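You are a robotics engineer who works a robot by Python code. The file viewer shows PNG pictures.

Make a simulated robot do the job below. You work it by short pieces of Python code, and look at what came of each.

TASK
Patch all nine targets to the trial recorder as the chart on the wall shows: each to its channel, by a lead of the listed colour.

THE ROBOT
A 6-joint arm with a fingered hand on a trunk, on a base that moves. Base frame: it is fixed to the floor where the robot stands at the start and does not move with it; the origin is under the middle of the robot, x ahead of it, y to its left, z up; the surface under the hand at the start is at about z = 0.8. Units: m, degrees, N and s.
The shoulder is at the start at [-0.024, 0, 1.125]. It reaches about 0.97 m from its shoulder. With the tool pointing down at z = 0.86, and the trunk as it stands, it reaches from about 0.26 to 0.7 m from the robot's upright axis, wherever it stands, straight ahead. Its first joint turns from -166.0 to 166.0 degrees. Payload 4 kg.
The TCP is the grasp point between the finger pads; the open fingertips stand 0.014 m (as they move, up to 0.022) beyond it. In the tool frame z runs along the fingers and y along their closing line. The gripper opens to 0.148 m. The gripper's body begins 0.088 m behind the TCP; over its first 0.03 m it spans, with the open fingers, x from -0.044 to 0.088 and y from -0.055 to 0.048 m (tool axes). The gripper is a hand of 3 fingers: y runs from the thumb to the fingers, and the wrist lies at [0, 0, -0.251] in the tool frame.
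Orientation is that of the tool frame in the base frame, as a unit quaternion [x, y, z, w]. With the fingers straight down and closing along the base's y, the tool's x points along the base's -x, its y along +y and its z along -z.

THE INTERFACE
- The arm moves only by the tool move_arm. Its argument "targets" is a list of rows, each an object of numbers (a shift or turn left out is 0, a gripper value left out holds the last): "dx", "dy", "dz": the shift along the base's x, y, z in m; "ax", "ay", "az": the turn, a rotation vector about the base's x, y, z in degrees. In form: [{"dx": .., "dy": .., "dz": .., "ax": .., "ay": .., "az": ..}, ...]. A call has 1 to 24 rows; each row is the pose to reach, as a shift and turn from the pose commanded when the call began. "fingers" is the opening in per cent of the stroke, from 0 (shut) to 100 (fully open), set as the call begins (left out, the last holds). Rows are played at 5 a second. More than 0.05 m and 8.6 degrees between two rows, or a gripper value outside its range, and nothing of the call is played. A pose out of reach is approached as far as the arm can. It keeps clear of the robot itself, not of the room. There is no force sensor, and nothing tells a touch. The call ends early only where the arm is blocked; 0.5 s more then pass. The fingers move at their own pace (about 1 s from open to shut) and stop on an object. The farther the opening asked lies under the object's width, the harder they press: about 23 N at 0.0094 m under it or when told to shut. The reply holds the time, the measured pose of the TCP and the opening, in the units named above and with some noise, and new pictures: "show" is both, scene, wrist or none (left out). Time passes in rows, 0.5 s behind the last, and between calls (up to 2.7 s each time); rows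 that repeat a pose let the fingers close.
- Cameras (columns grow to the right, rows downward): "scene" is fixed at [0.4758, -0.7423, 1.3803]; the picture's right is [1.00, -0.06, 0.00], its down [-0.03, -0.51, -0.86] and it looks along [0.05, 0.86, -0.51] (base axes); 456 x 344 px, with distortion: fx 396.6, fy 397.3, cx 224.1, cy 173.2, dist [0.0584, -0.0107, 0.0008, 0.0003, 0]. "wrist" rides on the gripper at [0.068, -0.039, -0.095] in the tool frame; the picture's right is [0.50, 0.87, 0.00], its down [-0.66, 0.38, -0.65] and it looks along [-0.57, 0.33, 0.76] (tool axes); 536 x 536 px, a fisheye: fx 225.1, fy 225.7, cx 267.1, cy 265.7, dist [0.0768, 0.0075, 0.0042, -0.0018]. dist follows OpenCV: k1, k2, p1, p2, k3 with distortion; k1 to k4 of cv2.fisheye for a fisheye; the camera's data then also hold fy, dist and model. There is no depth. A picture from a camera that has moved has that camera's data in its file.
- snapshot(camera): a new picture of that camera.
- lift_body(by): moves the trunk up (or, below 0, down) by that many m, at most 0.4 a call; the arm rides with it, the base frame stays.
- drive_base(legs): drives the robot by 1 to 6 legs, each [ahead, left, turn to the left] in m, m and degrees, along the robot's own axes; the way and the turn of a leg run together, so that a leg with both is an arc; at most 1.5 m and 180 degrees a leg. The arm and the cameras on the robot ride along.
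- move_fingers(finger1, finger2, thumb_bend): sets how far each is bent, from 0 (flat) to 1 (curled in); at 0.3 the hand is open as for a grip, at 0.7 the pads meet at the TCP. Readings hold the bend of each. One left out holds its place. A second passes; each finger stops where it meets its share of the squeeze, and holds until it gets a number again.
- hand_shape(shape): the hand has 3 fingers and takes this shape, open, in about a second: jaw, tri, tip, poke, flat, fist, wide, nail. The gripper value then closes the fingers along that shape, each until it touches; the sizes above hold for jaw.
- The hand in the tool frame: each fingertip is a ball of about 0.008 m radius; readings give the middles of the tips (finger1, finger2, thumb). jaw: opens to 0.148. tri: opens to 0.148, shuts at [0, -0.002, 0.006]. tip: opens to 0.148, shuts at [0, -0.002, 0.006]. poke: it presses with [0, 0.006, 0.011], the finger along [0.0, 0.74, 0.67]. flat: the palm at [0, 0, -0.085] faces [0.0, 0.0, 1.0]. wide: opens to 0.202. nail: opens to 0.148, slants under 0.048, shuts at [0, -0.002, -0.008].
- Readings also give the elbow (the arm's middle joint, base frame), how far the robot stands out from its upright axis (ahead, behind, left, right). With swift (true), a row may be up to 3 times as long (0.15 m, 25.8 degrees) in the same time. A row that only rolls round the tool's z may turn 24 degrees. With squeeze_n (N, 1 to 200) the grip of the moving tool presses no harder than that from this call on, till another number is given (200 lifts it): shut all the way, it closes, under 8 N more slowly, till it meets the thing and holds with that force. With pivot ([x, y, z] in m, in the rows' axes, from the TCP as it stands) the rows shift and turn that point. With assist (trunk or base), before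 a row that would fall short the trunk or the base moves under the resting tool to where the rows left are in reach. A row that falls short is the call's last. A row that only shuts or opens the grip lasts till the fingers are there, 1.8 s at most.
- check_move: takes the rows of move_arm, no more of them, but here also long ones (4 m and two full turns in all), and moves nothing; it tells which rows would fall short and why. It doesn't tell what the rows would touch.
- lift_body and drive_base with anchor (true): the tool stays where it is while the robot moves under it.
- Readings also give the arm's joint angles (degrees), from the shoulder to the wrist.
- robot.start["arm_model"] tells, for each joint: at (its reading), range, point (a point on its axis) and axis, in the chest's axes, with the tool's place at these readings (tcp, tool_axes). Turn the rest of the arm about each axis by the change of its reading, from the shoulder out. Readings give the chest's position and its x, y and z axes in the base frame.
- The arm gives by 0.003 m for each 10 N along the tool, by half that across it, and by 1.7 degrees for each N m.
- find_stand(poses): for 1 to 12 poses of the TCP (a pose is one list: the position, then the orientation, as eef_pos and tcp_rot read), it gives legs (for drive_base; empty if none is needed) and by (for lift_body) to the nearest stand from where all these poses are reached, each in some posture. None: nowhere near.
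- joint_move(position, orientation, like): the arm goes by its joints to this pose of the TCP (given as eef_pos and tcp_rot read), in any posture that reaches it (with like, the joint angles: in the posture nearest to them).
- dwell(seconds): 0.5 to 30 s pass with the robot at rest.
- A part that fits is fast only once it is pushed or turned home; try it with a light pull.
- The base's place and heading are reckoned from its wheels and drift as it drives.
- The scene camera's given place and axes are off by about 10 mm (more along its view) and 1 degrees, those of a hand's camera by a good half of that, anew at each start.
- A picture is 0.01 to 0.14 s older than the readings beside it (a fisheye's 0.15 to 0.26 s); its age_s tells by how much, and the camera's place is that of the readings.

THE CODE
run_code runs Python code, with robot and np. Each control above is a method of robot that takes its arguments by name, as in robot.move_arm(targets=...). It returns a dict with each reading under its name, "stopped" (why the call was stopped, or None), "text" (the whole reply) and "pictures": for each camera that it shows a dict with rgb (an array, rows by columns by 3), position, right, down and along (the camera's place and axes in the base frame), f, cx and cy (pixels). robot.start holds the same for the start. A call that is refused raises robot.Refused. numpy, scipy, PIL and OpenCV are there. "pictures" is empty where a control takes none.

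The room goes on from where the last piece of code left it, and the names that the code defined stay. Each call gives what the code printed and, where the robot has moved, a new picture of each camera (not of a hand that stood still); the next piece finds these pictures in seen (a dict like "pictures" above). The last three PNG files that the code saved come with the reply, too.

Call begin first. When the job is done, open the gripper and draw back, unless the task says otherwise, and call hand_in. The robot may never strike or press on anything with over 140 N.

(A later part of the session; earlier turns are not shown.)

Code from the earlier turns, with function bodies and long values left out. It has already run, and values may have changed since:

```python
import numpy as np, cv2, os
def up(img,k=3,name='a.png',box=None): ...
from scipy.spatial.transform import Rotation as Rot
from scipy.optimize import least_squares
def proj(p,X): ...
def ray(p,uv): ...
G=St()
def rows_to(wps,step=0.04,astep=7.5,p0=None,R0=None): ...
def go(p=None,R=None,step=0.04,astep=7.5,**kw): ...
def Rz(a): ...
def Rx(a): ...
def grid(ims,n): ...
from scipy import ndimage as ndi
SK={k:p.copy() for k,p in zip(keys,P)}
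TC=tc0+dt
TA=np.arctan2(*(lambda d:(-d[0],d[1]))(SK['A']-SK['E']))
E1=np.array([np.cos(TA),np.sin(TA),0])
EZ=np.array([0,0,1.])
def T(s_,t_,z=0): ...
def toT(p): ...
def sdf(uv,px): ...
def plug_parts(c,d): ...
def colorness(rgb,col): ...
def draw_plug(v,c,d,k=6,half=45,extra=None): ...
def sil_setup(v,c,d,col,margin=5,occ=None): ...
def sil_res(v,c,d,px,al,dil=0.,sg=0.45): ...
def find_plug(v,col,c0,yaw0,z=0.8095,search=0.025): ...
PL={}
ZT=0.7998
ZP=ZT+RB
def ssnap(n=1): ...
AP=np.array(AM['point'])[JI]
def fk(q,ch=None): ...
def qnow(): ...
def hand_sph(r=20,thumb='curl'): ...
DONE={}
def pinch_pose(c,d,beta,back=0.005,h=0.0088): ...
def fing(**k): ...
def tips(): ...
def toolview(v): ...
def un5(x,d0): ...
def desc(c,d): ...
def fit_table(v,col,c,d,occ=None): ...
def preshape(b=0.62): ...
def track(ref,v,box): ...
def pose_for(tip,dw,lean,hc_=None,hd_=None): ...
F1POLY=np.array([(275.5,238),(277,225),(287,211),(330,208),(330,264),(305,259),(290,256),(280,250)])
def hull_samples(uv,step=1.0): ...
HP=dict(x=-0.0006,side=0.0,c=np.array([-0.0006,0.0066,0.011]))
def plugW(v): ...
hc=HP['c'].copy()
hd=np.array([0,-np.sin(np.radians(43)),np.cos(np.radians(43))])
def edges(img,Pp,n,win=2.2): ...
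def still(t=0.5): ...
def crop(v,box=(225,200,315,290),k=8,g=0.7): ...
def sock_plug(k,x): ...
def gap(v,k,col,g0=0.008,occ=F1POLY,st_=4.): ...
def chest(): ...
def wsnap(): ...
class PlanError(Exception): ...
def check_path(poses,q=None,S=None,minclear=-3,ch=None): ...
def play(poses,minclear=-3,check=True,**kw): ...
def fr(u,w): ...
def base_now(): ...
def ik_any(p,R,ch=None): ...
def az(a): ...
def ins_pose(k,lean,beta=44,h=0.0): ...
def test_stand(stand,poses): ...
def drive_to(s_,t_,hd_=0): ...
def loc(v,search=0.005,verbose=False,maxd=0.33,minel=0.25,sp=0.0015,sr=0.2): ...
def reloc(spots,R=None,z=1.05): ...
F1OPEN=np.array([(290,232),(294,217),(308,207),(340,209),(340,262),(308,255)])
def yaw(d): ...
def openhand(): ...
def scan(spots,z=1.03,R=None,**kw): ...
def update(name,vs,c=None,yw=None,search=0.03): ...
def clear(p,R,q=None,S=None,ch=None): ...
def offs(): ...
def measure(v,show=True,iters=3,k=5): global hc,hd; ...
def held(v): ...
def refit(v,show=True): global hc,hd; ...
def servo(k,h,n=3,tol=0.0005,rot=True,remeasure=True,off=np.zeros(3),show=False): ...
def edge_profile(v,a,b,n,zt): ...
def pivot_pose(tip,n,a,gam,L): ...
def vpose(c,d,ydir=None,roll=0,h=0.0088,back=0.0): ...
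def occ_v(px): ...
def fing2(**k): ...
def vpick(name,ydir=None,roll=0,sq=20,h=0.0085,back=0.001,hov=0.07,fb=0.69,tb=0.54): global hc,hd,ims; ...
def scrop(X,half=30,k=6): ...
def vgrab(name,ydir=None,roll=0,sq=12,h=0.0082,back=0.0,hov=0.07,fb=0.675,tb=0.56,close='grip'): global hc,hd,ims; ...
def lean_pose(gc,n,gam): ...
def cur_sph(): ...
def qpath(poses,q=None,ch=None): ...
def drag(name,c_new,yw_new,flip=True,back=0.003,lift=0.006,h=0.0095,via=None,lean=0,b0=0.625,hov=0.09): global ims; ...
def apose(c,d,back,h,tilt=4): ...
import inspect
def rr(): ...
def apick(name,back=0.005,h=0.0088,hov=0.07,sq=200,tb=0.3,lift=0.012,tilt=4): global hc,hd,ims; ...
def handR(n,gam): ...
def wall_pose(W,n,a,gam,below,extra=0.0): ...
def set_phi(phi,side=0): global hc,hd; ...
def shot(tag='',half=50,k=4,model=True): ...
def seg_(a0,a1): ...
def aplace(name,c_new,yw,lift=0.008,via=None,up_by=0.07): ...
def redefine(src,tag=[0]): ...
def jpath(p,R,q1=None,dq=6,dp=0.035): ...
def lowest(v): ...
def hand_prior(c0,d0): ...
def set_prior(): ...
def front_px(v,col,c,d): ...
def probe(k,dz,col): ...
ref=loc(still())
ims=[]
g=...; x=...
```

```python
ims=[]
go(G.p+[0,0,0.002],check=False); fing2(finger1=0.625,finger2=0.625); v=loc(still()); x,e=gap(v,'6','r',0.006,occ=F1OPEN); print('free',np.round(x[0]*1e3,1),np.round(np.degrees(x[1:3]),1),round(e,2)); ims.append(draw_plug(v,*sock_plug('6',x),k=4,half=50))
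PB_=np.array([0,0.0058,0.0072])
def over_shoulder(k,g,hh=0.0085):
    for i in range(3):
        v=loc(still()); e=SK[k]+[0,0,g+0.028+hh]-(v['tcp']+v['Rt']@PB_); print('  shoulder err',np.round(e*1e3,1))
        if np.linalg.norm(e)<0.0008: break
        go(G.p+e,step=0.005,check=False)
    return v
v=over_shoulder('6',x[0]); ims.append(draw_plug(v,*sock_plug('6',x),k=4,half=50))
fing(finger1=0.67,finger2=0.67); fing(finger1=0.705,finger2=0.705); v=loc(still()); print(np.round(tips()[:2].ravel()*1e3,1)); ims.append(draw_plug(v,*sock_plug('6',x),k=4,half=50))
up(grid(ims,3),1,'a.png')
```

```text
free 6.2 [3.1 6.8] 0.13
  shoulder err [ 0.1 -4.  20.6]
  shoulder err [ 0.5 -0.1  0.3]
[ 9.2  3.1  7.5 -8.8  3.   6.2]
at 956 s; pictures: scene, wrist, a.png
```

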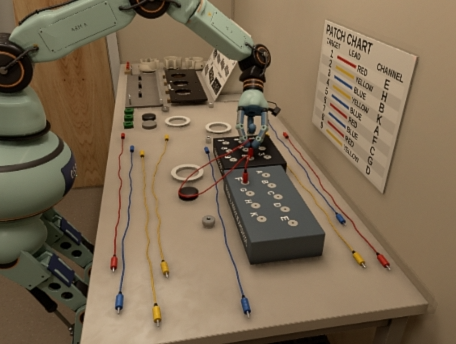

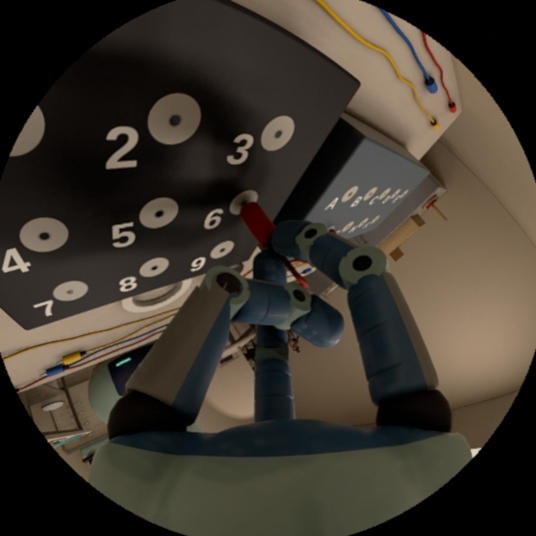

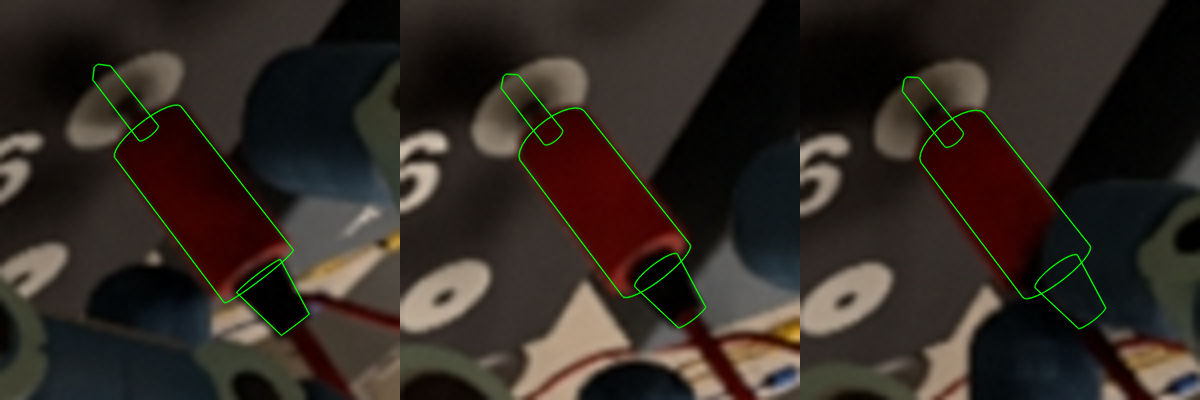

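```python
F1SHUT=np.array([[268,240.],[270,228],[280,214],[330,208],[330,290],[250,290],[250,250]])
ims=[]; g=x[0]
def press(k,col,dz,g,side=np.zeros(3)):
    go(G.p+[0,0,-dz]+side,step=0.002,check=False); v=loc(still()); x,e=gap(v,k,col,max(g-0.001,0),occ=F1SHUT)
    m=v['tcp']+v['Rt']@tips()[:2].mean(0)-SK[k]; nom=v['tcp']+v['Rt']@G.m0-SK[k]
    print('  gap %.1f'%(x[0]*1e3),np.round(np.degrees(x[1:3]),1),round(e,2),'tips over shoulder',np.round((m-[0,0,x[0]+0.028])*1e3,1),'rigid %.1f'%((nom[2]-x[0]-0.028)*1e3),np.round(tips()[:2].ravel()*1e3,1))
    ims.append(draw_plug(v,*sock_plug(k,x),k=4,half=40)); return x[0],nom[2]-x[0]-0.028
G.m0=tips()[:2].mean(0)
g,r_=press('6','r',0.001,g,-G.lean*0.0015)
for i in range(7):
    g,r_=press('6','r',0.002,g)
    if r_<0.0005: break
up(grid(ims,4),1,'a.png')
```

```text
gap 7.1 [-1.7 -1.1] 0.07 tips over shoulder [-0.2  1.8  6.9] rigid 6.9 [ 9.2  3.1  7.5 -8.8  3.   6.2]
  gap 6.7 [-2.6 -1.1] 0.07 tips over shoulder [-0.2  1.2  6.3] rigid 6.4 [ 9.2  3.   7.5 -9.   3.6  6.8]
  gap 6.0 [-3.3 -1.6] 0.06 tips over shoulder [-0.6  1.5  6.3] rigid 5.8 [ 7.8  4.2  7.2 -9.   3.6  6.8]
  gap 5.9 [-4.6 -3.2] 0.08 tips over shoulder [0.4 1.2 5.3] rigid 3.4 [ 9.8  5.1  6.2 -9.1  4.3  5.1]
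  gap 5.3 [-4.8 -2.4] 0.07 tips over shoulder [0.3 1.5 4.4] rigid 3.4 [ 9.1  4.2  7.3 -8.7  4.4  5.9]
  gap 1.6 [-3.4 -1.6] 0.07 tips over shoulder [-0.1  1.3  5.3] rigid 4.3 [ 9.1  4.2  7.3 -8.7  4.4  5.9]
  gap 1.5 [-3.9 -1.1] 0.07 tips over shoulder [0.1 1.2 5.8] rigid 3.0 [ 9.   5.9  5.8 -8.9  6.   5.6]
  gap 1.5 [-3.7 -1.1] 0.07 tips over shoulder [0.4 1.  4.5] rigid 1.9 [ 9.   5.9  5.8 -8.5  5.8  5.8]
at 965 s; pictures: scene, wrist, a.png
```

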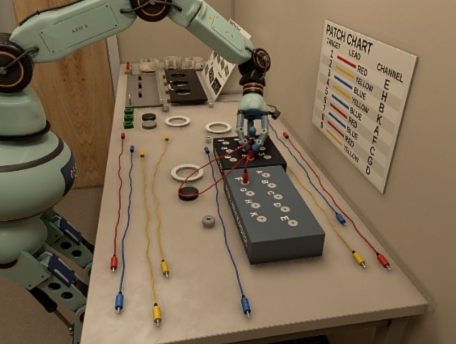

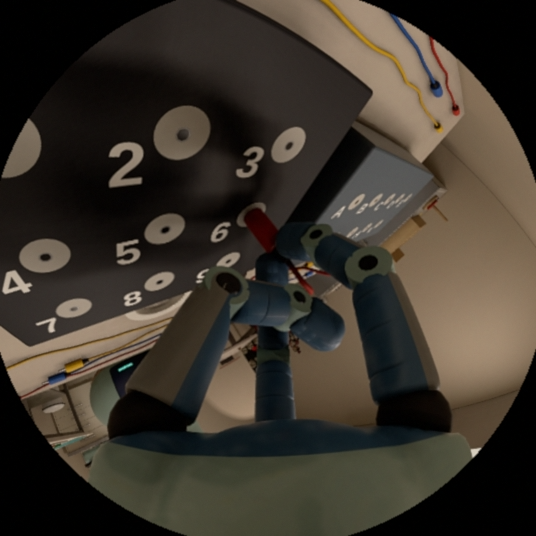

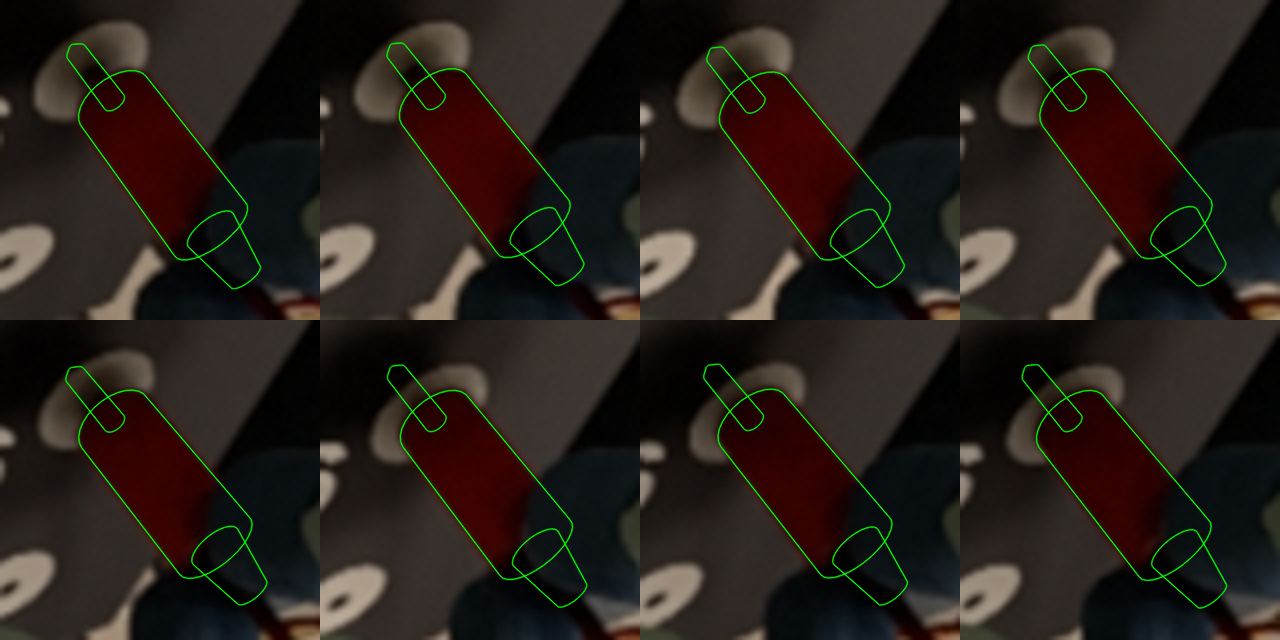

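```python
ims=[]
for i in range(2): g,r_=press('6','r',0.0015,g)
go(G.p+[0,0,0.004],step=0.002,check=False); fing2(finger1=0.625,finger2=0.625)
v=loc(still()); x,e=gap(v,'6','r',0.001,occ=F1OPEN); print('free',np.round(x[0]*1e3,1),np.round(np.degrees(x[1:3]),1),round(e,2)); ims.append(draw_plug(v,*sock_plug('6',x),k=4,half=40))
go(G.p+G.lean*0.03+[0,0,0.005],step=0.008); DONE['6']='r2'; PL.pop('r2L',None)
v=loc(still()); x,e=gap(v,'6','r',0.001,occ=F1OPEN); print('free',np.round(x[0]*1e3,1),np.round(np.degrees(x[1:3]),1),round(e,2)); ims.append(draw_plug(v,*sock_plug('6',x),k=4,half=40))
x,e=gap(v,'F','r',0.001,occ=F1OPEN); print('F',np.round(x[0]*1e3,1),np.round(np.degrees(x[1:3]),1),round(e,2))
up(grid(ims,4),1,'a.png')
```

```text
gap 1.4 [-3.5 -1. ] 0.07 tips over shoulder [-0.3  1.8  3.3] rigid 2.5 [  8.2   5.5   7.6 -10.4   4.3   7.4]
  gap 1.3 [-3.7 -1.6] 0.07 tips over shoulder [0.6 1.9 3.5] rigid 3.2 [ 8.7  4.5  7.1 -8.3  3.7  7.5]
free 0.9 [-0.2  1.2] 0.12
free 1.3 [0.1 0.1] 0.11
F -2.9 [-0.  0.] 0.02
at 971 s; pictures: scene, wrist, a.png
```

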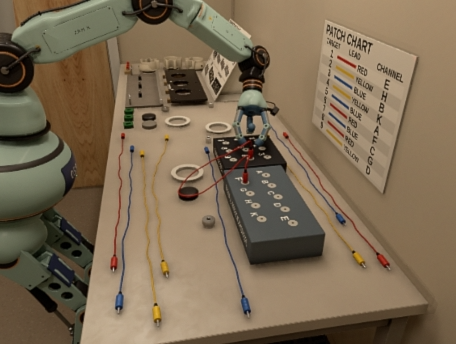

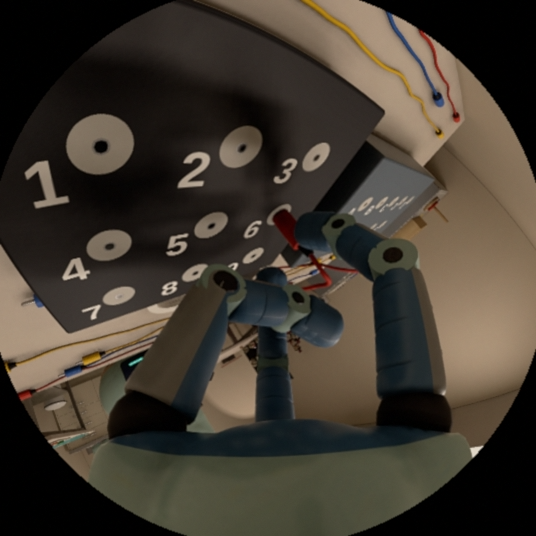

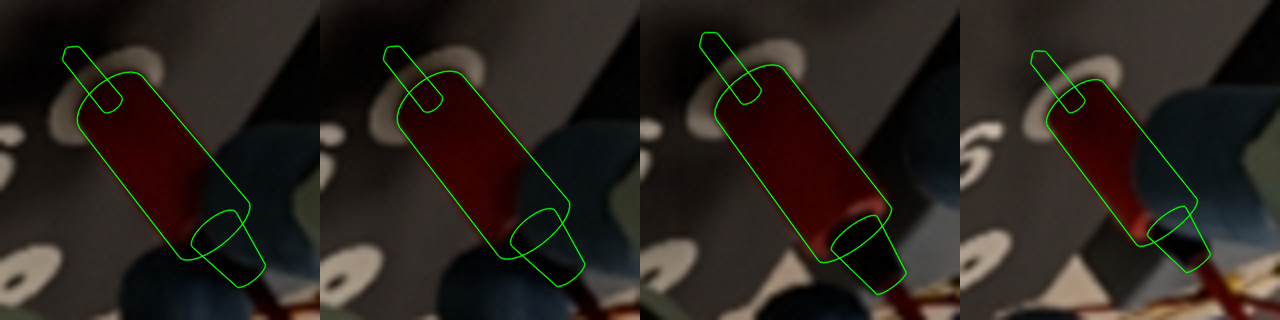

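```python
go(G.p+G.lean*0.03+[0,0,0.10],step=0.02)
def cam_pose(X,dirn,dist,roll_ref=None,px=(267,150)):
    """tool pose whose camera sees X at pixel px, looking along dirn; picture's up toward roll_ref"""
    w=toolview(v); r=ray(w,np.array([px],float))[0] if ray(w,np.array([px],float)).ndim>1 else ray(w,np.array(px,float))
    dirn=np.array(dirn,float)/np.linalg.norm(dirn); zt=EZ-r*(r@EZ); zt/=np.linalg.norm(zt); zw=-EZ if roll_ref is None else np.array(roll_ref,float); zw=zw-dirn*(zw@dirn); zw/=np.linalg.norm(zw)
    R=np.array([dirn,zw,np.cross(dirn,zw)]).T@np.array([r,zt,np.cross(r,zt)]); return X-dirn*dist-R@TC,R
Rv=handR(az(60),0)
P=jpath(T(0.47,0.17,0.97),Rv); print(check_path(P)); play(P); openhand()
ims=[]
for k,t_ in (('6',0.177),('F',0.035)):
    go(T(SK[k]@E1-0.115,t_-0.02,SK[k][2]+0.04),Rv); v=loc(still(),verbose=True); x,e=gap(v,k,'r',0.001,occ=None); print(k,np.round(x[0]*1e3,1),np.round(np.degrees(x[1:3]),1),round(x[3],2),round(e,2),proj(v,SK[k]))
    ims.append(draw_plug(v,*sock_plug(k,[0,0,0]),k=10,half=30))
up(grid(ims,2),1,'a.png')
```

```text
(array([ 12.0508,  14.2225, 118.6502,   2.4285,  39.8235, -73.7048]), (61, 'P6', 9, 10))
loc Hhf9'98'87'65'54'4'32'21'1 [1.1 0.9 0.3] [-0.02  0.12 -0.01] 0.26
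6 0.9 [-4.2 -1.6] -0.25 0.15 [[288.0355 320.5985]]
loc kHhGgDdCcAa [0.7 1.  1.3] [-0.05  0.   -0.03] 0.08
F 0.4 [-6.4 -2.4] -0.39 0.13 [[287.9761 320.8129]]
at 985 s; pictures: scene, wrist, a.png
```

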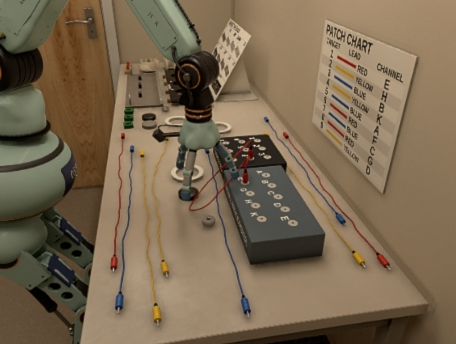

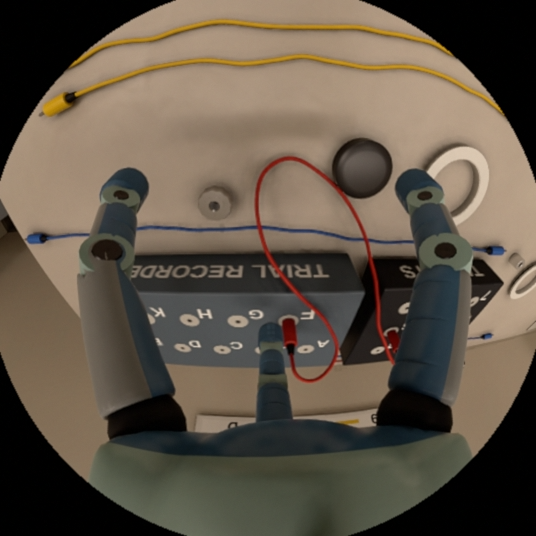

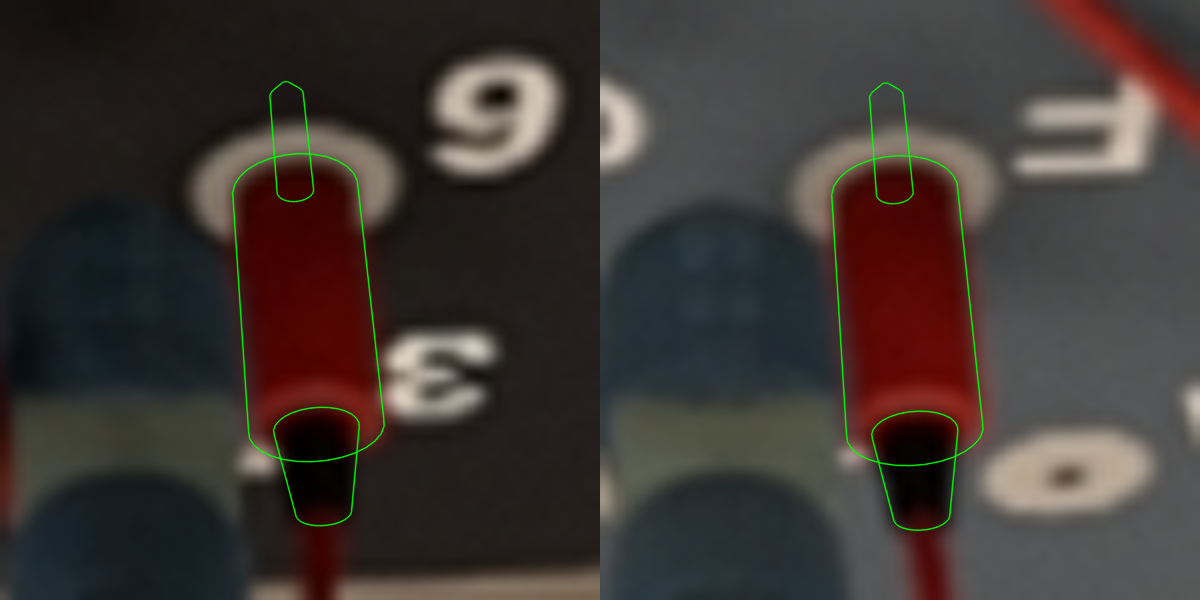

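```python
print(AP, [np.linalg.norm(AP[i+1]-AP[i]) for i in range(5)]); print(toT(chest()[0]),toT(fk(qnow())[2][1]))
for n,(c,d) in PL.items(): print(n,np.round(toT(c)[:2],3),round(yaw(d)-np.degrees(TA)))
poses={}
for s_,t_,a in ((.78,-.2,-90),(.78,-.2,-75),(.78,-.25,-65),(.80,-.08,-80),(.47,-.27,-90),(.521,-.296,-90)):
    poses[(s_,t_,a)]=pinch_pose(T(s_,t_),az(a),40,0.004)
for k in 'ABCDEGHK': poses[k]=ins_pose(k,az(-90),43,-0.014)
for st_ in ((0.11,-0.03),):
    print(st_); test_stand(st_,poses)
poses={}
for s_,t_,a in ((.76,.47,90),(.74,.47,85),(.73,.50,80),(.47,.38,80)):
    poses[(s_,t_,a)]=pinch_pose(T(s_,t_),az(a),40,0.004)
for k in '12345789': poses[k]=ins_pose(k,az(90),43,-0.014)
test_stand((0.11,0.3),poses)
```

```text
[[ 0.03    0.     -0.1675]
 [ 0.03    0.      0.    ]
 [ 0.0408  0.0014  0.3762]
 [ 0.156   0.016   0.3622]
 [ 0.3659  0.0428  0.2599]
 [ 0.3751  0.0428  0.1905]] [np.float64(0.1675), np.float64(0.3763575959111228), np.float64(0.11696238711654272), np.float64(0.23503518885477553), np.float64(0.07000714249274856)]
[0.0254 0.2544 1.1316] [0.0552 0.2544 1.1277]
r1R [ 0.28  -0.138] -90
b1R [ 0.295 -0.245] -91
y1R [ 0.36  -0.286] -87
y2R [ 0.385 -0.166] -88
b2R [ 0.521 -0.296] -91
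y3R [ 0.786 -0.216] -88
b3R [ 0.81  -0.079] -90
r3R [ 0.833 -0.23 ] -90
r1L [0.28  0.502] 90
b1L [0.311 0.397] 88
y1L [0.342 0.353] 92
y2L [0.428 0.462] 92
b2L [0.546 0.342] 100
y3L [0.771 0.424] 91
b3L [0.808 0.562] 90
r3L [0.834 0.411] 90
(0.11, -0.03)
   (0.78, -0.2, -90) [ -2.  78.  34. -54.  73. -65.]  y3R (0, 19)
   (0.78, -0.2, -75) [ -2.  67.  60. -66.  55. -58.]  rec (-5, 30)
   (0.78, -0.25, -65) [  4.  62.  71. -79.  43. -55.]  rec (-13, 30)
   (0.8, -0.08, -80) [-11.  78.  34. -55.  73. -65.]  b3R (-8, 19)
   (0.47, -0.27, -90) [  7.  46. 122. -93.  49.  -6.]  b2R (24, 19)
   (0.521, -0.296, -90) [  9.  48. 112. -88.  48. -16.]  rec (-5, 32)
   A [   9.   49.   84.   52.   61. -134.]  rec (9, 9)
   B [  14.   50.   81.   49.   65. -135.]  rec (9, 9)
   C [  19.   52.   77.   47.   69. -136.]  rec (9, 9)
   D [  23.   55.   72.   44.   73. -137.]  rec (9, 9)
   E [  27.   58.   64.   42.   79. -137.]  rec (9, 9)
   G [  18.   45.   95.   50.   62. -144.]  rec (9, 9)
   H [  23.   47.   90.   47.   66. -145.]  rec (9, 9)
   K [  28.   49.   85.   43.   70. -145.]  rec (9, 9)
   (0.76, 0.47, 90) [ 2. 73. 47. 55. 69. 59.]  y3L (4, 29)
   (0.74, 0.47, 85) [ 2. 66. 62. 61. 61. 53.]  y3L (-4, 6)
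   (0.73, 0.5, 80) [-1. 62. 72. 69. 54. 50.]  y3L (3, 4)
   (0.47, 0.38, 80) [ 17.  46. 126.  82.  52.   2.]  b2L (29, 4)
   1 [-15.  57.  68. -47.  70. 131.]  tar (9, 9)
   2 [-10.  55.  72. -49.  66. 130.]  tar (9, 9)
   3 [ -5.  54.  74. -51.  62. 128.]  P6 (5, 15)
   4 [-17.  51.  82. -49.  65. 138.]  tar (9, 9)
   5 [-11.  49.  86. -52.  61. 137.]  tar (9, 9)
   7 [-18.  46.  94. -51.  61. 145.]  tar (9, 9)
   8 [-12.  44.  98. -55.  57. 144.]  tar (9, 9)
   9 [ -6.  43. 100. -59.  54. 143.]  P6 (5, 5)
at 985 s; pictures: none, as the robot has not moved
```

```python
Rv=handR(az(60),0)
def home_arm(z=1.06):
    p,h=base_now(); b=toT(p)
    if G.p[2]<z-0.03: go(np.r_[G.p[:2],z-0.02])
    play(jpath(T(b[0]+0.40,b[1],z),Rv))
def goto_stand(s_,t_,spots):
    home_arm(); drive_to(s_,t_); return reloc(spots,Rv,z=1.05)
v=goto_stand(0.10,-0.03,[(0.55,-0.03),(0.53,-0.12)])
vs=[v]+scan([(0.47,-0.22)],z=1.0)
for n in ('b2R','y2R','y1R','b1R','r1R'): update(n,vs)
c,d=PL['b2R']; G.cur='b2R'
for b in (40,44,48,52):
    p,R=pinch_pose(c,d,b,0.004); q,e=ik_any(p,R); print(b,np.round(q),round(e,4),clear(p,R,q,hand_sph(20,'curl')))
```

```text
drove None [ 0.099  -0.031  -0.0004] -0.2750975635810917 [0.0523, -0.0253, 1.1309]
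loc KkHhGgf [-1.  -0.9 -0.4] [ 0.22 -0.01  0.07] 0.03
loc KkHh [0.7 0.  0. ] [ 0.03 -0.04 -0.05] 0.08
W [-2.3  2.2 -0.7] 0.18
b2R [ 0.5548 -0.2308] st [ 0.523  -0.2958] -84.8 0.09
y2R [ 0.4012 -0.1247] st [ 0.3832 -0.1721] -76.1 0.11
y1R [ 0.3946 -0.2387] st [ 0.363  -0.2844] -79.8 0.11
b1R not seen
r1R not seen
40 [  9.  49. 109. -84.  49. -20.] 0.0 {'rec': (-6, 32), 'table': (7, 7), 'y2R': (98, 3), 'PF': (103, 40)}
44 [ 10.  47. 109. -82.  45. -23.] 0.0 {'rec': (2, 32), 'table': (8, 7), 'y2R': (100, 4), 'y1R': (105, 4)}
48 [ 12.  45. 110. -79.  41. -27.] 0.0 {'table': (9, 7), 'rec': (9, 32), 'y2R': (101, 4), 'y1R': (105, 4)}
52 [ 14.  44. 110. -76.  37. -32.] 0.0 {'table': (10, 7), 'rec': (17, 32), 'y2R': (102, 4), 'y1R': (105, 4)}
at 996 s; pictures: scene, wrist
```

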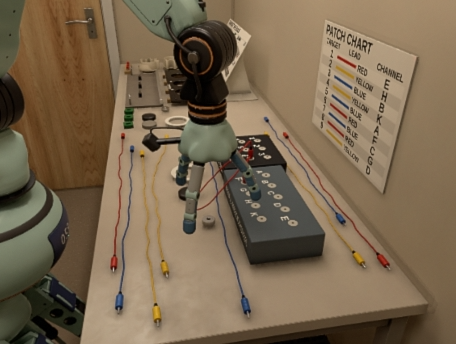

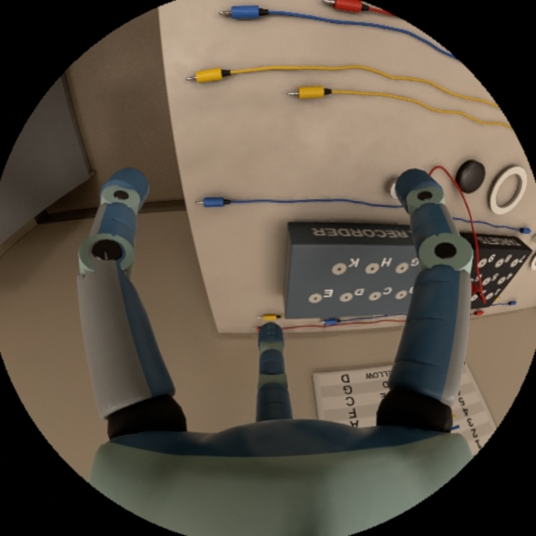

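```python
def ensure_pre(b=0.62):
    if G.last['bend'][2]<0.9: preshape(b)
    else: fing2(finger1=b,finger2=b)
def bpick(name,beta=40,back=0.0035,hov=0.08,q1=None,thr=0.22,minclear=-3):
    global hc,hd,ims
    col=name[0]; c,d=PL[name]; ims=[]; G.cur=name
    p,R=pinch_pose(c,d,beta,back); ensure_pre(0.62)
    if hov: play(jpath(p+[0,0,hov],R,q1),squeeze_n=200)
    go(p+[0,0,0.022],R,step=0.02,squeeze_n=200,minclear=minclear)
    oc=lambda px:sdf(F1OPEN,px)<1
    for it in range(5):
        v=still(); o=fit_table(v,col,c,d,oc)
        if o[2]>0.2 and it==0: o=find_plug(v,col,c,yaw(d),z=ZP) or o
        c,d=o[:2]; PL[name]=(c,d)
        if o[2]>thr: up(draw_plug(v,c,d,k=8,half=50),1,'a.png'); raise PlanError('poor fit %.2f'%o[2])
        p,R=pinch_pose(c,d,beta,back); e=p+[0,0,0.004]-v['tcp']; Re=Rz(np.degrees(Rot.from_matrix(R@v['Rt'].T).as_rotvec()[2]))
        if it==0: e[2]+=0.008
        if it>1 and np.linalg.norm(e[:2])<0.0014 and abs(e[2])<0.0018: break
        go(G.p+e*(1 if it<2 else 0.7),Re@G.R,step=0.005,minclear=min(minclear,-4))
    print(' approach',it,np.round(e*1e3,1),np.round(o[2:],2)); ims.append(draw_plug(v,c,d,k=4,half=40))
    fing(finger1=0.643,finger2=0.643); ref=still(); z0=G.p[2]; zs=[ref['tcp'][2]-z0]; s_=''
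    for i in range(9):
        go(G.p+[0,0,-0.001],check=False); v=still(); t1=track(ref,v,(319,216,341,236)); zs.append(v['tcp'][2]-G.p[2])
        dz=(G.p[2]+np.median(zs)-p[2])*1e3; s_+=' %.1f:%.2f'%(dz,np.linalg.norm(t1))
        if (np.linalg.norm(t1)>0.35 and dz<3) or dz<-1.0: break
    print(' down'+s_)
    o=fit_table(v,col,c,d,oc); c,d=o[:2]; c0=(c-v['tcp'])@v['Rt']; print(' before closing x %.1f'%(c0[0]*1e3),np.round(tips()[:2].ravel()*1e3,1))
    fing(finger1=0.72,finger2=0.72); v=still()
    o=fit_table(v,col,c,d,lambda px:sdf(F1POLY,px)<0.5); hc=(o[0]-v['tcp'])@v['Rt']; hd=o[1]@v['Rt']; ims.append(draw_plug(v,*o[:2],k=4,half=40))
    side=np.degrees(np.arcsin(hd[0])); print(' closed',desc(hc,hd),np.round(tips()[:2].ravel()*1e3,1),'offs',offs(),round(o[2],2))
    go(G.p+[0,0,0.015],step=0.004,check=False); v=still(); HP.update(c=hc.copy(),col=col); set_prior(); HP['x']+=0.0007; HP['side']=0.6*side+0.4*HP['side']; HP['ss']=2.
    refit(v); print(' tips',np.round(tips()[:2].ravel()*1e3,1))
    up(grid(ims,3),1,'a.png'); return v
def plug_path(vias,step=0.012,astep=3.5):
    """vias: (tip, pitch down, heading of the thumb side in table degrees)"""
    wps=[]
    for tip,a,h_ in vias:
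        dh=az(h_); wps.append(pose_for(tip,dh*np.cos(np.radians(a))-EZ*np.sin(np.radians(a)),dh+EZ))
    G.lean=az(vias[-1][2]); return rows_to(wps,step,astep)
def sview(name='b.png',box=(90,80,350,290),k=3.5):
    sc=ssnap(); up(sc['rgb'],k,name,box)
def refit(v,show=True):
    global hc,hd
    w=toolview(v); m=HP['m']; px,al=sil_setup(w,hc,hd,HP['col'],14,lambda px:sdf(F1POLY,px)<0.5); best=None
    for a in np.arange(-12,19,2.):
        for sh in (-0.002,0,0.002):
            for ac in (-0.0015,0,0.0015):
                Ra=Rx(a); d=Ra@hd; c=m+Ra@(hc-m)+d*sh+np.cross([1,0,0],d)*ac; cost=np.sum(sil_res(w,c,d,px,al)**2)
                if best is None or cost<best[0]: best=(cost,c,d)
    hc,hd=best[1:]
    if held(v)<0.4: up(v['rgb'],2,'b.png'); raise PlanError('plug not in the hand')
    info=measure(v,show,iters=4); print(' hand',desc(hc,hd),'offs',np.array(offs()),info)
v=bpick('b2R',46)
```

```text
approach 3 [-0.2  0.3  0.2] [ 0.16 -0.28]
 down 2.6:0.03 1.8:0.03 0.6:0.01 -0.2:0.23 -0.9:2.52
 before closing x -0.5 [ 15.9  11.    4.2 -16.2   9.9   6.3]
 closed c [-0.3  5.8 10.3] tip [  6.1 -13.9  29.1] beta 46.2 side 13.4 [ 13.4   7.9   7.1 -13.2   5.7   7.1] offs (np.float64(1.6), np.float64(2.8)) 0.29
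 hand c [1.  3.4 6.2] tip [  6.2 -13.3  28.1] beta 37.2 side 10.5 offs [-3.3  1.5] {'n': (63, 12, 0), 'mad': 0.53, 'dil': array([-0.18, -0.14]), 'rim': None}
 tips [ 13.4   7.9   7.1 -13.2   5.7   7.1]
Traceback (most recent call last):
  File "code108", line 53, in <module>
    v=bpick('b2R',46)
  File "code108", line 33, in bpick
    up(grid(ims,3),1,'a.png'); return v
       ~~~~^^^^^^^
  File "code5", line 21, in grid
    return np.vstack([np.hstack(ims[i:i+n]) for i in range(0,len(ims),n)])
                      ~~~~~~~~~^^^^^^^^^^^^
ValueError: all the input array dimensions except for the concatenation axis must match exactly, but along dimension 0, the array at index 0 has size 320 and the array at index 2 has size 400
at 1017 s; pictures: scene, wrist
```

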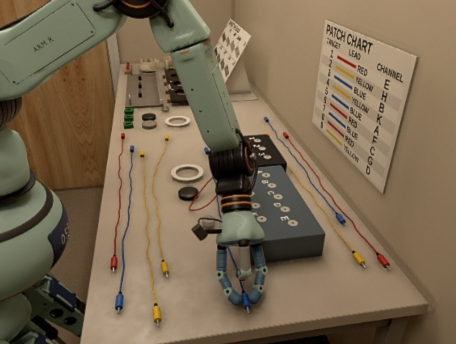

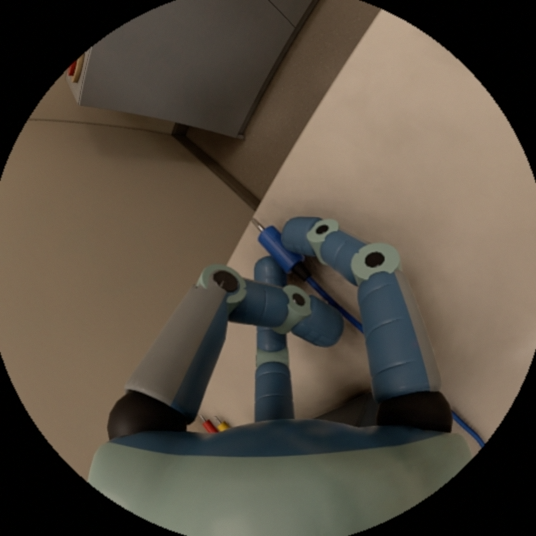

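```python
_grid0=grid
def grid(ims,n):
    h=max(i.shape[0] for i in ims); return _grid0([cv2.resize(np.ascontiguousarray(i),(h,h),interpolation=cv2.INTER_CUBIC) if i.shape[:2]!=(h,h) else i for i in ims],n)
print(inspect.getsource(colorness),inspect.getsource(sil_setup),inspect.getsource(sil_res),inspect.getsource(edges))
v=still(); cr=v['rgb'][205:295,232:322]; cn=(np.clip(colorness(cr,'b'),0,1)*255).astype(np.uint8)
ims2=ims+[crop(v,(232,205,322,295),5),np.dstack([cn]*3)]
up(grid(ims2,3),1,'a.png')
print(v['rgb'][245,275],v['rgb'][258,290],v['rgb'][235,295],v['rgb'][268,268],v['rgb'][240,290],v['rgb'][230,280])
```

```text
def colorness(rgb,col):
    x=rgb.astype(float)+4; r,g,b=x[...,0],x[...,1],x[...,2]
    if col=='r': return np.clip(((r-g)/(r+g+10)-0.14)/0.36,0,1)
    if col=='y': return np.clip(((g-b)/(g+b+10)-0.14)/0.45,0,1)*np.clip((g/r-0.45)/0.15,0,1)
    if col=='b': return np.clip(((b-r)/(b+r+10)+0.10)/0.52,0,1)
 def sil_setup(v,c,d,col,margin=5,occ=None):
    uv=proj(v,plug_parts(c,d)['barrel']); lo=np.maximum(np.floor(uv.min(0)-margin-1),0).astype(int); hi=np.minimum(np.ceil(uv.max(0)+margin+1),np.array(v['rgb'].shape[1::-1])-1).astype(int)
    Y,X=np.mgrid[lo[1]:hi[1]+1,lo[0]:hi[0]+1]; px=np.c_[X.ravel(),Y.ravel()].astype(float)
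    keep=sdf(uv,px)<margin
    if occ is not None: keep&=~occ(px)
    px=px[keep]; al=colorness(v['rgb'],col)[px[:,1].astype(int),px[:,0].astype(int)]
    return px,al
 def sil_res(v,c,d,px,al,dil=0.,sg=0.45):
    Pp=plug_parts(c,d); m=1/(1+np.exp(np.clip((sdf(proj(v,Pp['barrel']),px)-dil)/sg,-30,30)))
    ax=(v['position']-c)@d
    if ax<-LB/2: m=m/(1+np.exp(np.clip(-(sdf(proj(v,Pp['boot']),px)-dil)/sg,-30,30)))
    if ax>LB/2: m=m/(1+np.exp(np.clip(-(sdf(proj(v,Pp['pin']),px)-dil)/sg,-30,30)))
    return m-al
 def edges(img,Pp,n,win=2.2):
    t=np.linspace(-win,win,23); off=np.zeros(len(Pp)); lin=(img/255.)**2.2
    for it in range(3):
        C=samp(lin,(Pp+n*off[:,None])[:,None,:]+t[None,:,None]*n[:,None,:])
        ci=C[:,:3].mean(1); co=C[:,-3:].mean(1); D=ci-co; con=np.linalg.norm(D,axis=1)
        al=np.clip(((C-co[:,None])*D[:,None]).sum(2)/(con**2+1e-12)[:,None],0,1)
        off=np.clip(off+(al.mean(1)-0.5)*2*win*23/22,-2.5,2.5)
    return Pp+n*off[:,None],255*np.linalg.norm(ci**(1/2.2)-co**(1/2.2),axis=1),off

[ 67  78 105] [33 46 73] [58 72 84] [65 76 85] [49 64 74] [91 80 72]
at 1018 s; pictures: scene, wrist, a.png
```

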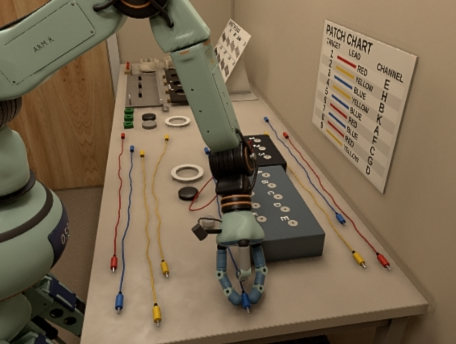

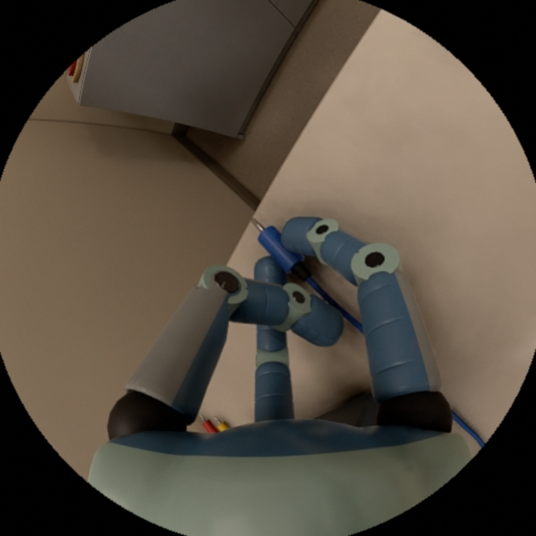

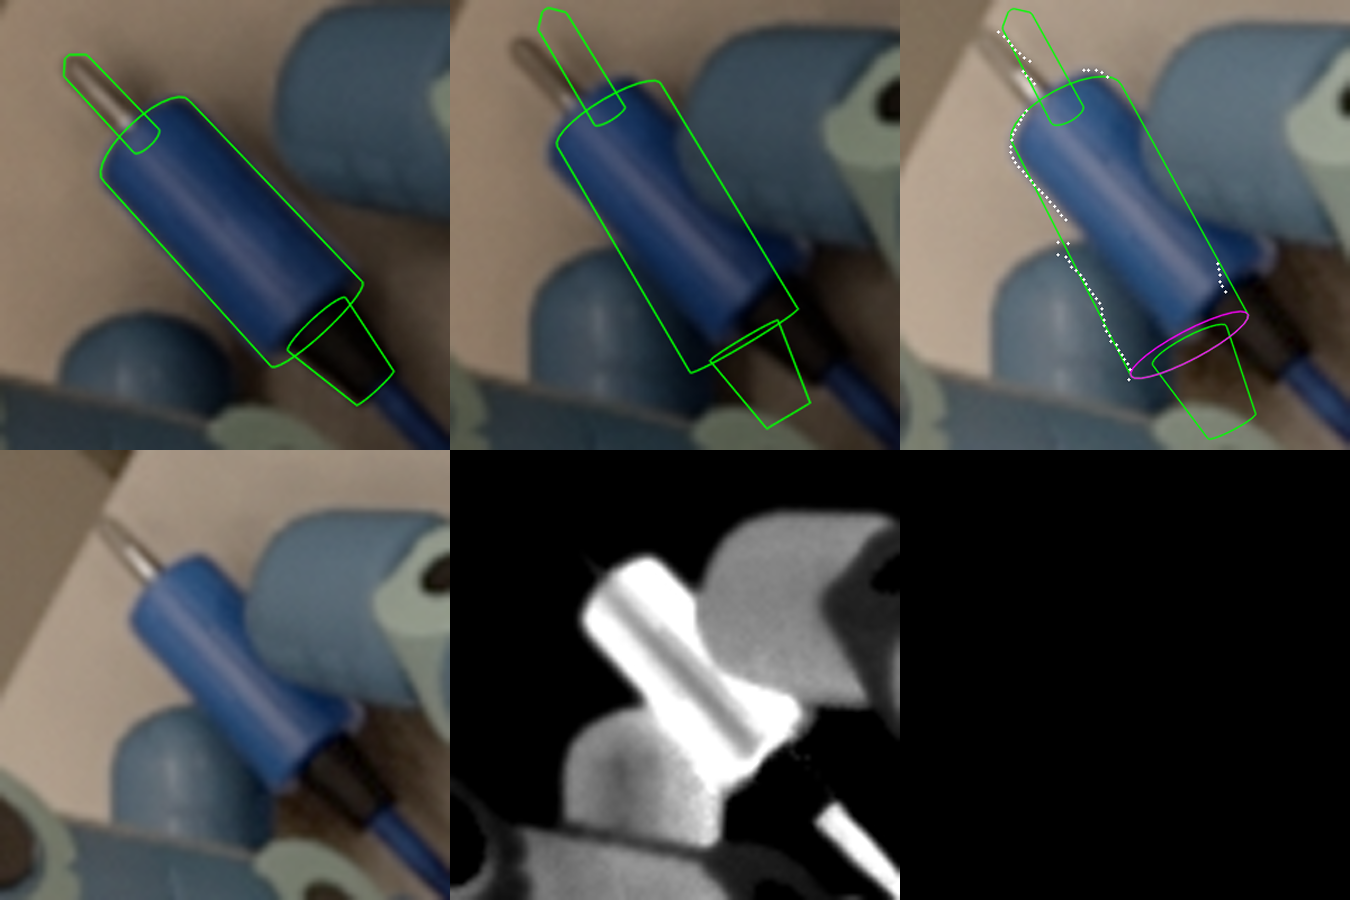

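```python
def colorness(rgb,col):
    x=rgb.astype(float)+4; r,g,b=x[...,0],x[...,1],x[...,2]
    if col=='r': return np.clip(((r-g)/(r+g+10)-0.14)/0.36,0,1)
    if col=='y': return np.clip(((g-b)/(g+b+10)-0.14)/0.45,0,1)*np.clip((g/r-0.45)/0.15,0,1)
    if col=='b': return np.clip(((b-g)/(b+g+10)-0.075)/0.075,0,1)
x=cr.astype(float)+4; bg=(x[...,2]-x[...,1])/(x[...,2]+x[...,1]+10)
ims=[np.dstack([(np.clip((bg+0.1)/0.4,0,1)*255).astype(np.uint8)]*3),np.dstack([(colorness(cr,'b')*255).astype(np.uint8)]*3)]
print(np.round(bg[52,20:62:2],2))
hd=np.array([0.05,-np.sin(np.radians(46)),np.cos(np.radians(46))]); hd/=np.linalg.norm(hd); hc=HP['m']+hd*0.005+np.cross(hd,[1,0,0])*0.002; HP['c']=hc.copy(); HP['side']=3; HP['ss']=3; print(desc(hc,hd),offs(),HP)
refit(v); up(grid(ims,3),1,'a.png')
```

```text
[-0.08 -0.08 -0.08 -0.07 -0.06 -0.04  0.01  0.05  0.06  0.09  0.16  0.25  0.26  0.25  0.24  0.2   0.15  0.14  0.18  0.21  0.26]
c [ 0.3  4.6 12. ] tip [  1.7 -15.5  31.4] beta 46.0 side 2.9 (np.float64(2.0), np.float64(5.0)) {'x': 0.0008000000000000003, 'side': 3, 'c': array([0.0003, 0.0046, 0.012 ]), 'ss': 3, 'col': 'b', 'm': array([0.0001, 0.0068, 0.0071])}
 hand c [0.7 3.4 8. ] tip [ -0.3 -10.   32.5] beta 28.6 side -2.1 offs [-2.5  2.4] {'n': (63, 23, 0), 'mad': 0.47, 'dil': array([-0.05, -0.52]), 'rim': None}
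at 1018 s; pictures: a.png
```

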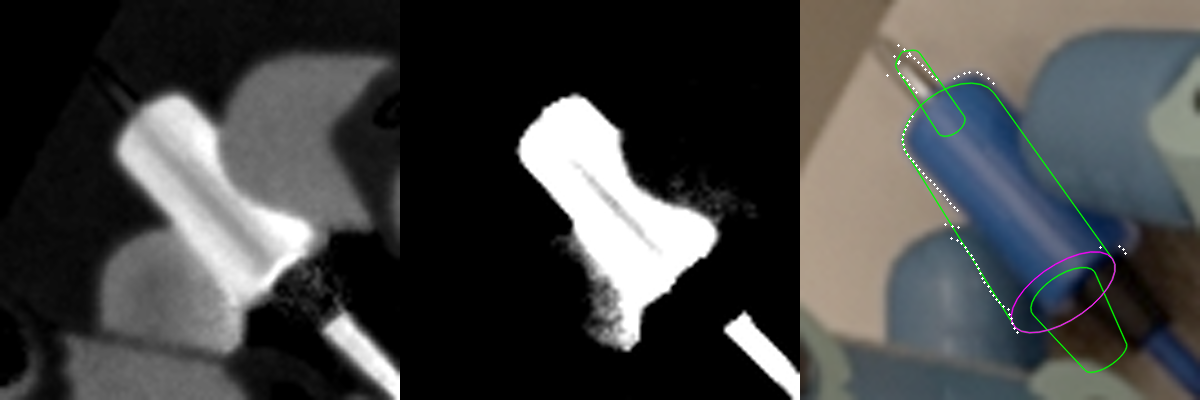

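```python
def colorness(rgb,col):
    x=rgb.astype(np.float32)+4; r,g,b=x[...,0],x[...,1],x[...,2]
    if col=='r': return np.clip(((r-g)/(r+g+10)-0.14)/0.36,0,1)
    if col=='y': return np.clip(((g-b)/(g+b+10)-0.14)/0.45,0,1)*np.clip((g/r-0.45)/0.15,0,1)
    bg=(b-g)/(b+g+10)
    if rgb.ndim<3 or min(rgb.shape[:2])<9: return np.clip((bg-0.1)/0.08,0,1)
    k=cv2.getStructuringElement(cv2.MORPH_ELLIPSE,(7,7)); bc=cv2.morphologyEx(bg,cv2.MORPH_CLOSE,k); bg=np.where(bg>0.07,bc,bg)
    core=np.clip((bg-0.135)/0.04,0,1); lo=cv2.erode(bg,np.ones((5,5),np.uint8)); hi=cv2.dilate(bg,np.ones((5,5),np.uint8))
    al=np.clip((bg-lo)/np.maximum(np.minimum(hi,0.25)-lo,0.03),0,1); al=np.where(lo>0.135,1,al)
    return np.minimum(al,cv2.dilate(core,np.ones((3,3),np.uint8)))
def plug_edges(w,c,d,occ=None,pin=True,zmin=None):
    img=w['rgb'].astype(np.float32); U={k:proj(w,X) for k,X in plug_parts(c,d).items()}
    Pb,nb=hull_samples(U['barrel']); k=(sdf(U['pin'],Pb)>2)&(sdf(U['boot'],Pb)>3)
    if occ is not None: k&=sdf(occ,Pb)>1.5
    Eb,cb,ob=edges(img,Pb[k],nb[k]); kb=(cb>18)&(abs(ob)<2.4)
    if 'cn' not in w: w['cn']=colorness(w['rgb'],HP['col']).astype(np.float32)
    mp=lambda P_: ndi.map_coordinates(w['cn'],P_[:,::-1].T,order=1)
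    kb&=(mp(Eb-nb[k]*1.3)>0.6)&(mp(Eb+nb[k]*1.5)<0.35)
    Pp,np_=hull_samples(U['pin']); k=sdf(U['barrel'],Pp)>2.5
    Ep,cp_,op=edges(img,Pp[k],np_[k],1.8); kp=(cp_>15)&(abs(op)<2.4)&pin
    return Eb[kb],np.minimum(cb[kb]/60,1),Ep[kp],np.minimum(cp_[kp]/60,1)
def sil_hand(w,c0,d0,prior,occ=F1POLY):
    x=np.r_[c0,0,0,0]
    for it in range(3):
        px,al=sil_setup(w,*un5(x,d0),HP['col'],7 if it==0 else 3,lambda px:sdf(occ,px)<1.0)
        so=least_squares(lambda x:np.r_[sil_res(w,*un5(x,d0),px,al,x[5])/0.35,prior(*un5(x,d0)),x[5]/0.2],x,x_scale=[1e-3]*3+[0.05,0.05,1],loss='soft_l1'); x=so.x
    return un5(x,d0)+(float(np.sqrt(np.mean((so.fun[:len(px)]*0.35)**2))),x[5])
def refit(v,show=True):
    global hc,hd
    w=toolview(v); hc,hd,e,dl=sil_hand(w,hc,hd,hand_prior(hc,hd)); print(' sil ',desc(hc,hd),round(e,2),round(dl,2))
    if held(v)<0.4: up(v['rgb'],2,'b.png'); raise PlanError('plug not in the hand')
    info=measure(v,show,iters=3); print(' hand',desc(hc,hd),'offs',np.array(offs()),info)
hd=np.array([0.05,-np.sin(np.radians(46)),np.cos(np.radians(46))]); hd/=np.linalg.norm(hd); hc=HP['m']+hd*0.005+np.cross(hd,[1,0,0])*0.002
ims=[np.dstack([(colorness(cr,'b')*255).astype(np.uint8)]*3)]
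refit(v); up(grid(ims,2),1.2,'a.png')
```

```text
sil  c [ 0.8  4.8 10.2] tip [  2.5 -14.9  30. ] beta 44.9 side 3.6 0.13 -0.7
 hand c [ 0.8  5.8 11.3] tip [  0.6 -14.4  30.7] beta 46.3 side -0.4 offs [2.4 3.6] {'n': (39, 30, 0), 'mad': 0.08, 'dil': array([0.48, 0.1 ]), 'rim': None}
at 1018 s; pictures: a.png
```

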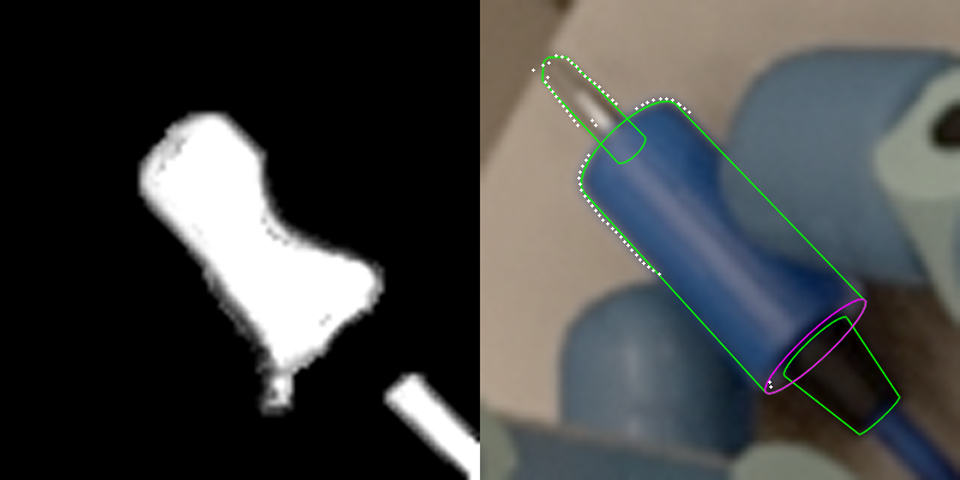

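```python
HP['side']=0.; HP['ss']=1.5; HP['c']=hc.copy(); ims=[]
P=plug_path([(T(0.515,-0.29,ZT+0.03),40,-90),(T(0.50,-0.23,ZT+0.07),85,-90),(T(0.50,-0.13,ZT+0.10),90,-90)]); print(check_path(P)); play(P)
v=loc(still()); refit(v); up(grid(ims,1),1,'a.png'); sview()
```

```text
(array([  34.6326,   38.2191,  100.8937,   42.3169,   72.8142, -152.4974]), (25, 'rec', 32, 0))
 sil  c [ 1.2  4.7 10.2] tip [  2.6 -17.4  27.3] beta 52.3 side 2.9 0.12 -0.62
 hand c [ 0.8  5.  11.3] tip [  0.7 -16.7  29. ] beta 50.8 side -0.2 offs [2.1 4. ] {'n': (40, 33, 11), 'mad': 0.2, 'dil': array([-0.09,  0.  ]), 'rim': -1.33}
at 1026 s; pictures: scene, wrist, a.png, b.png
```

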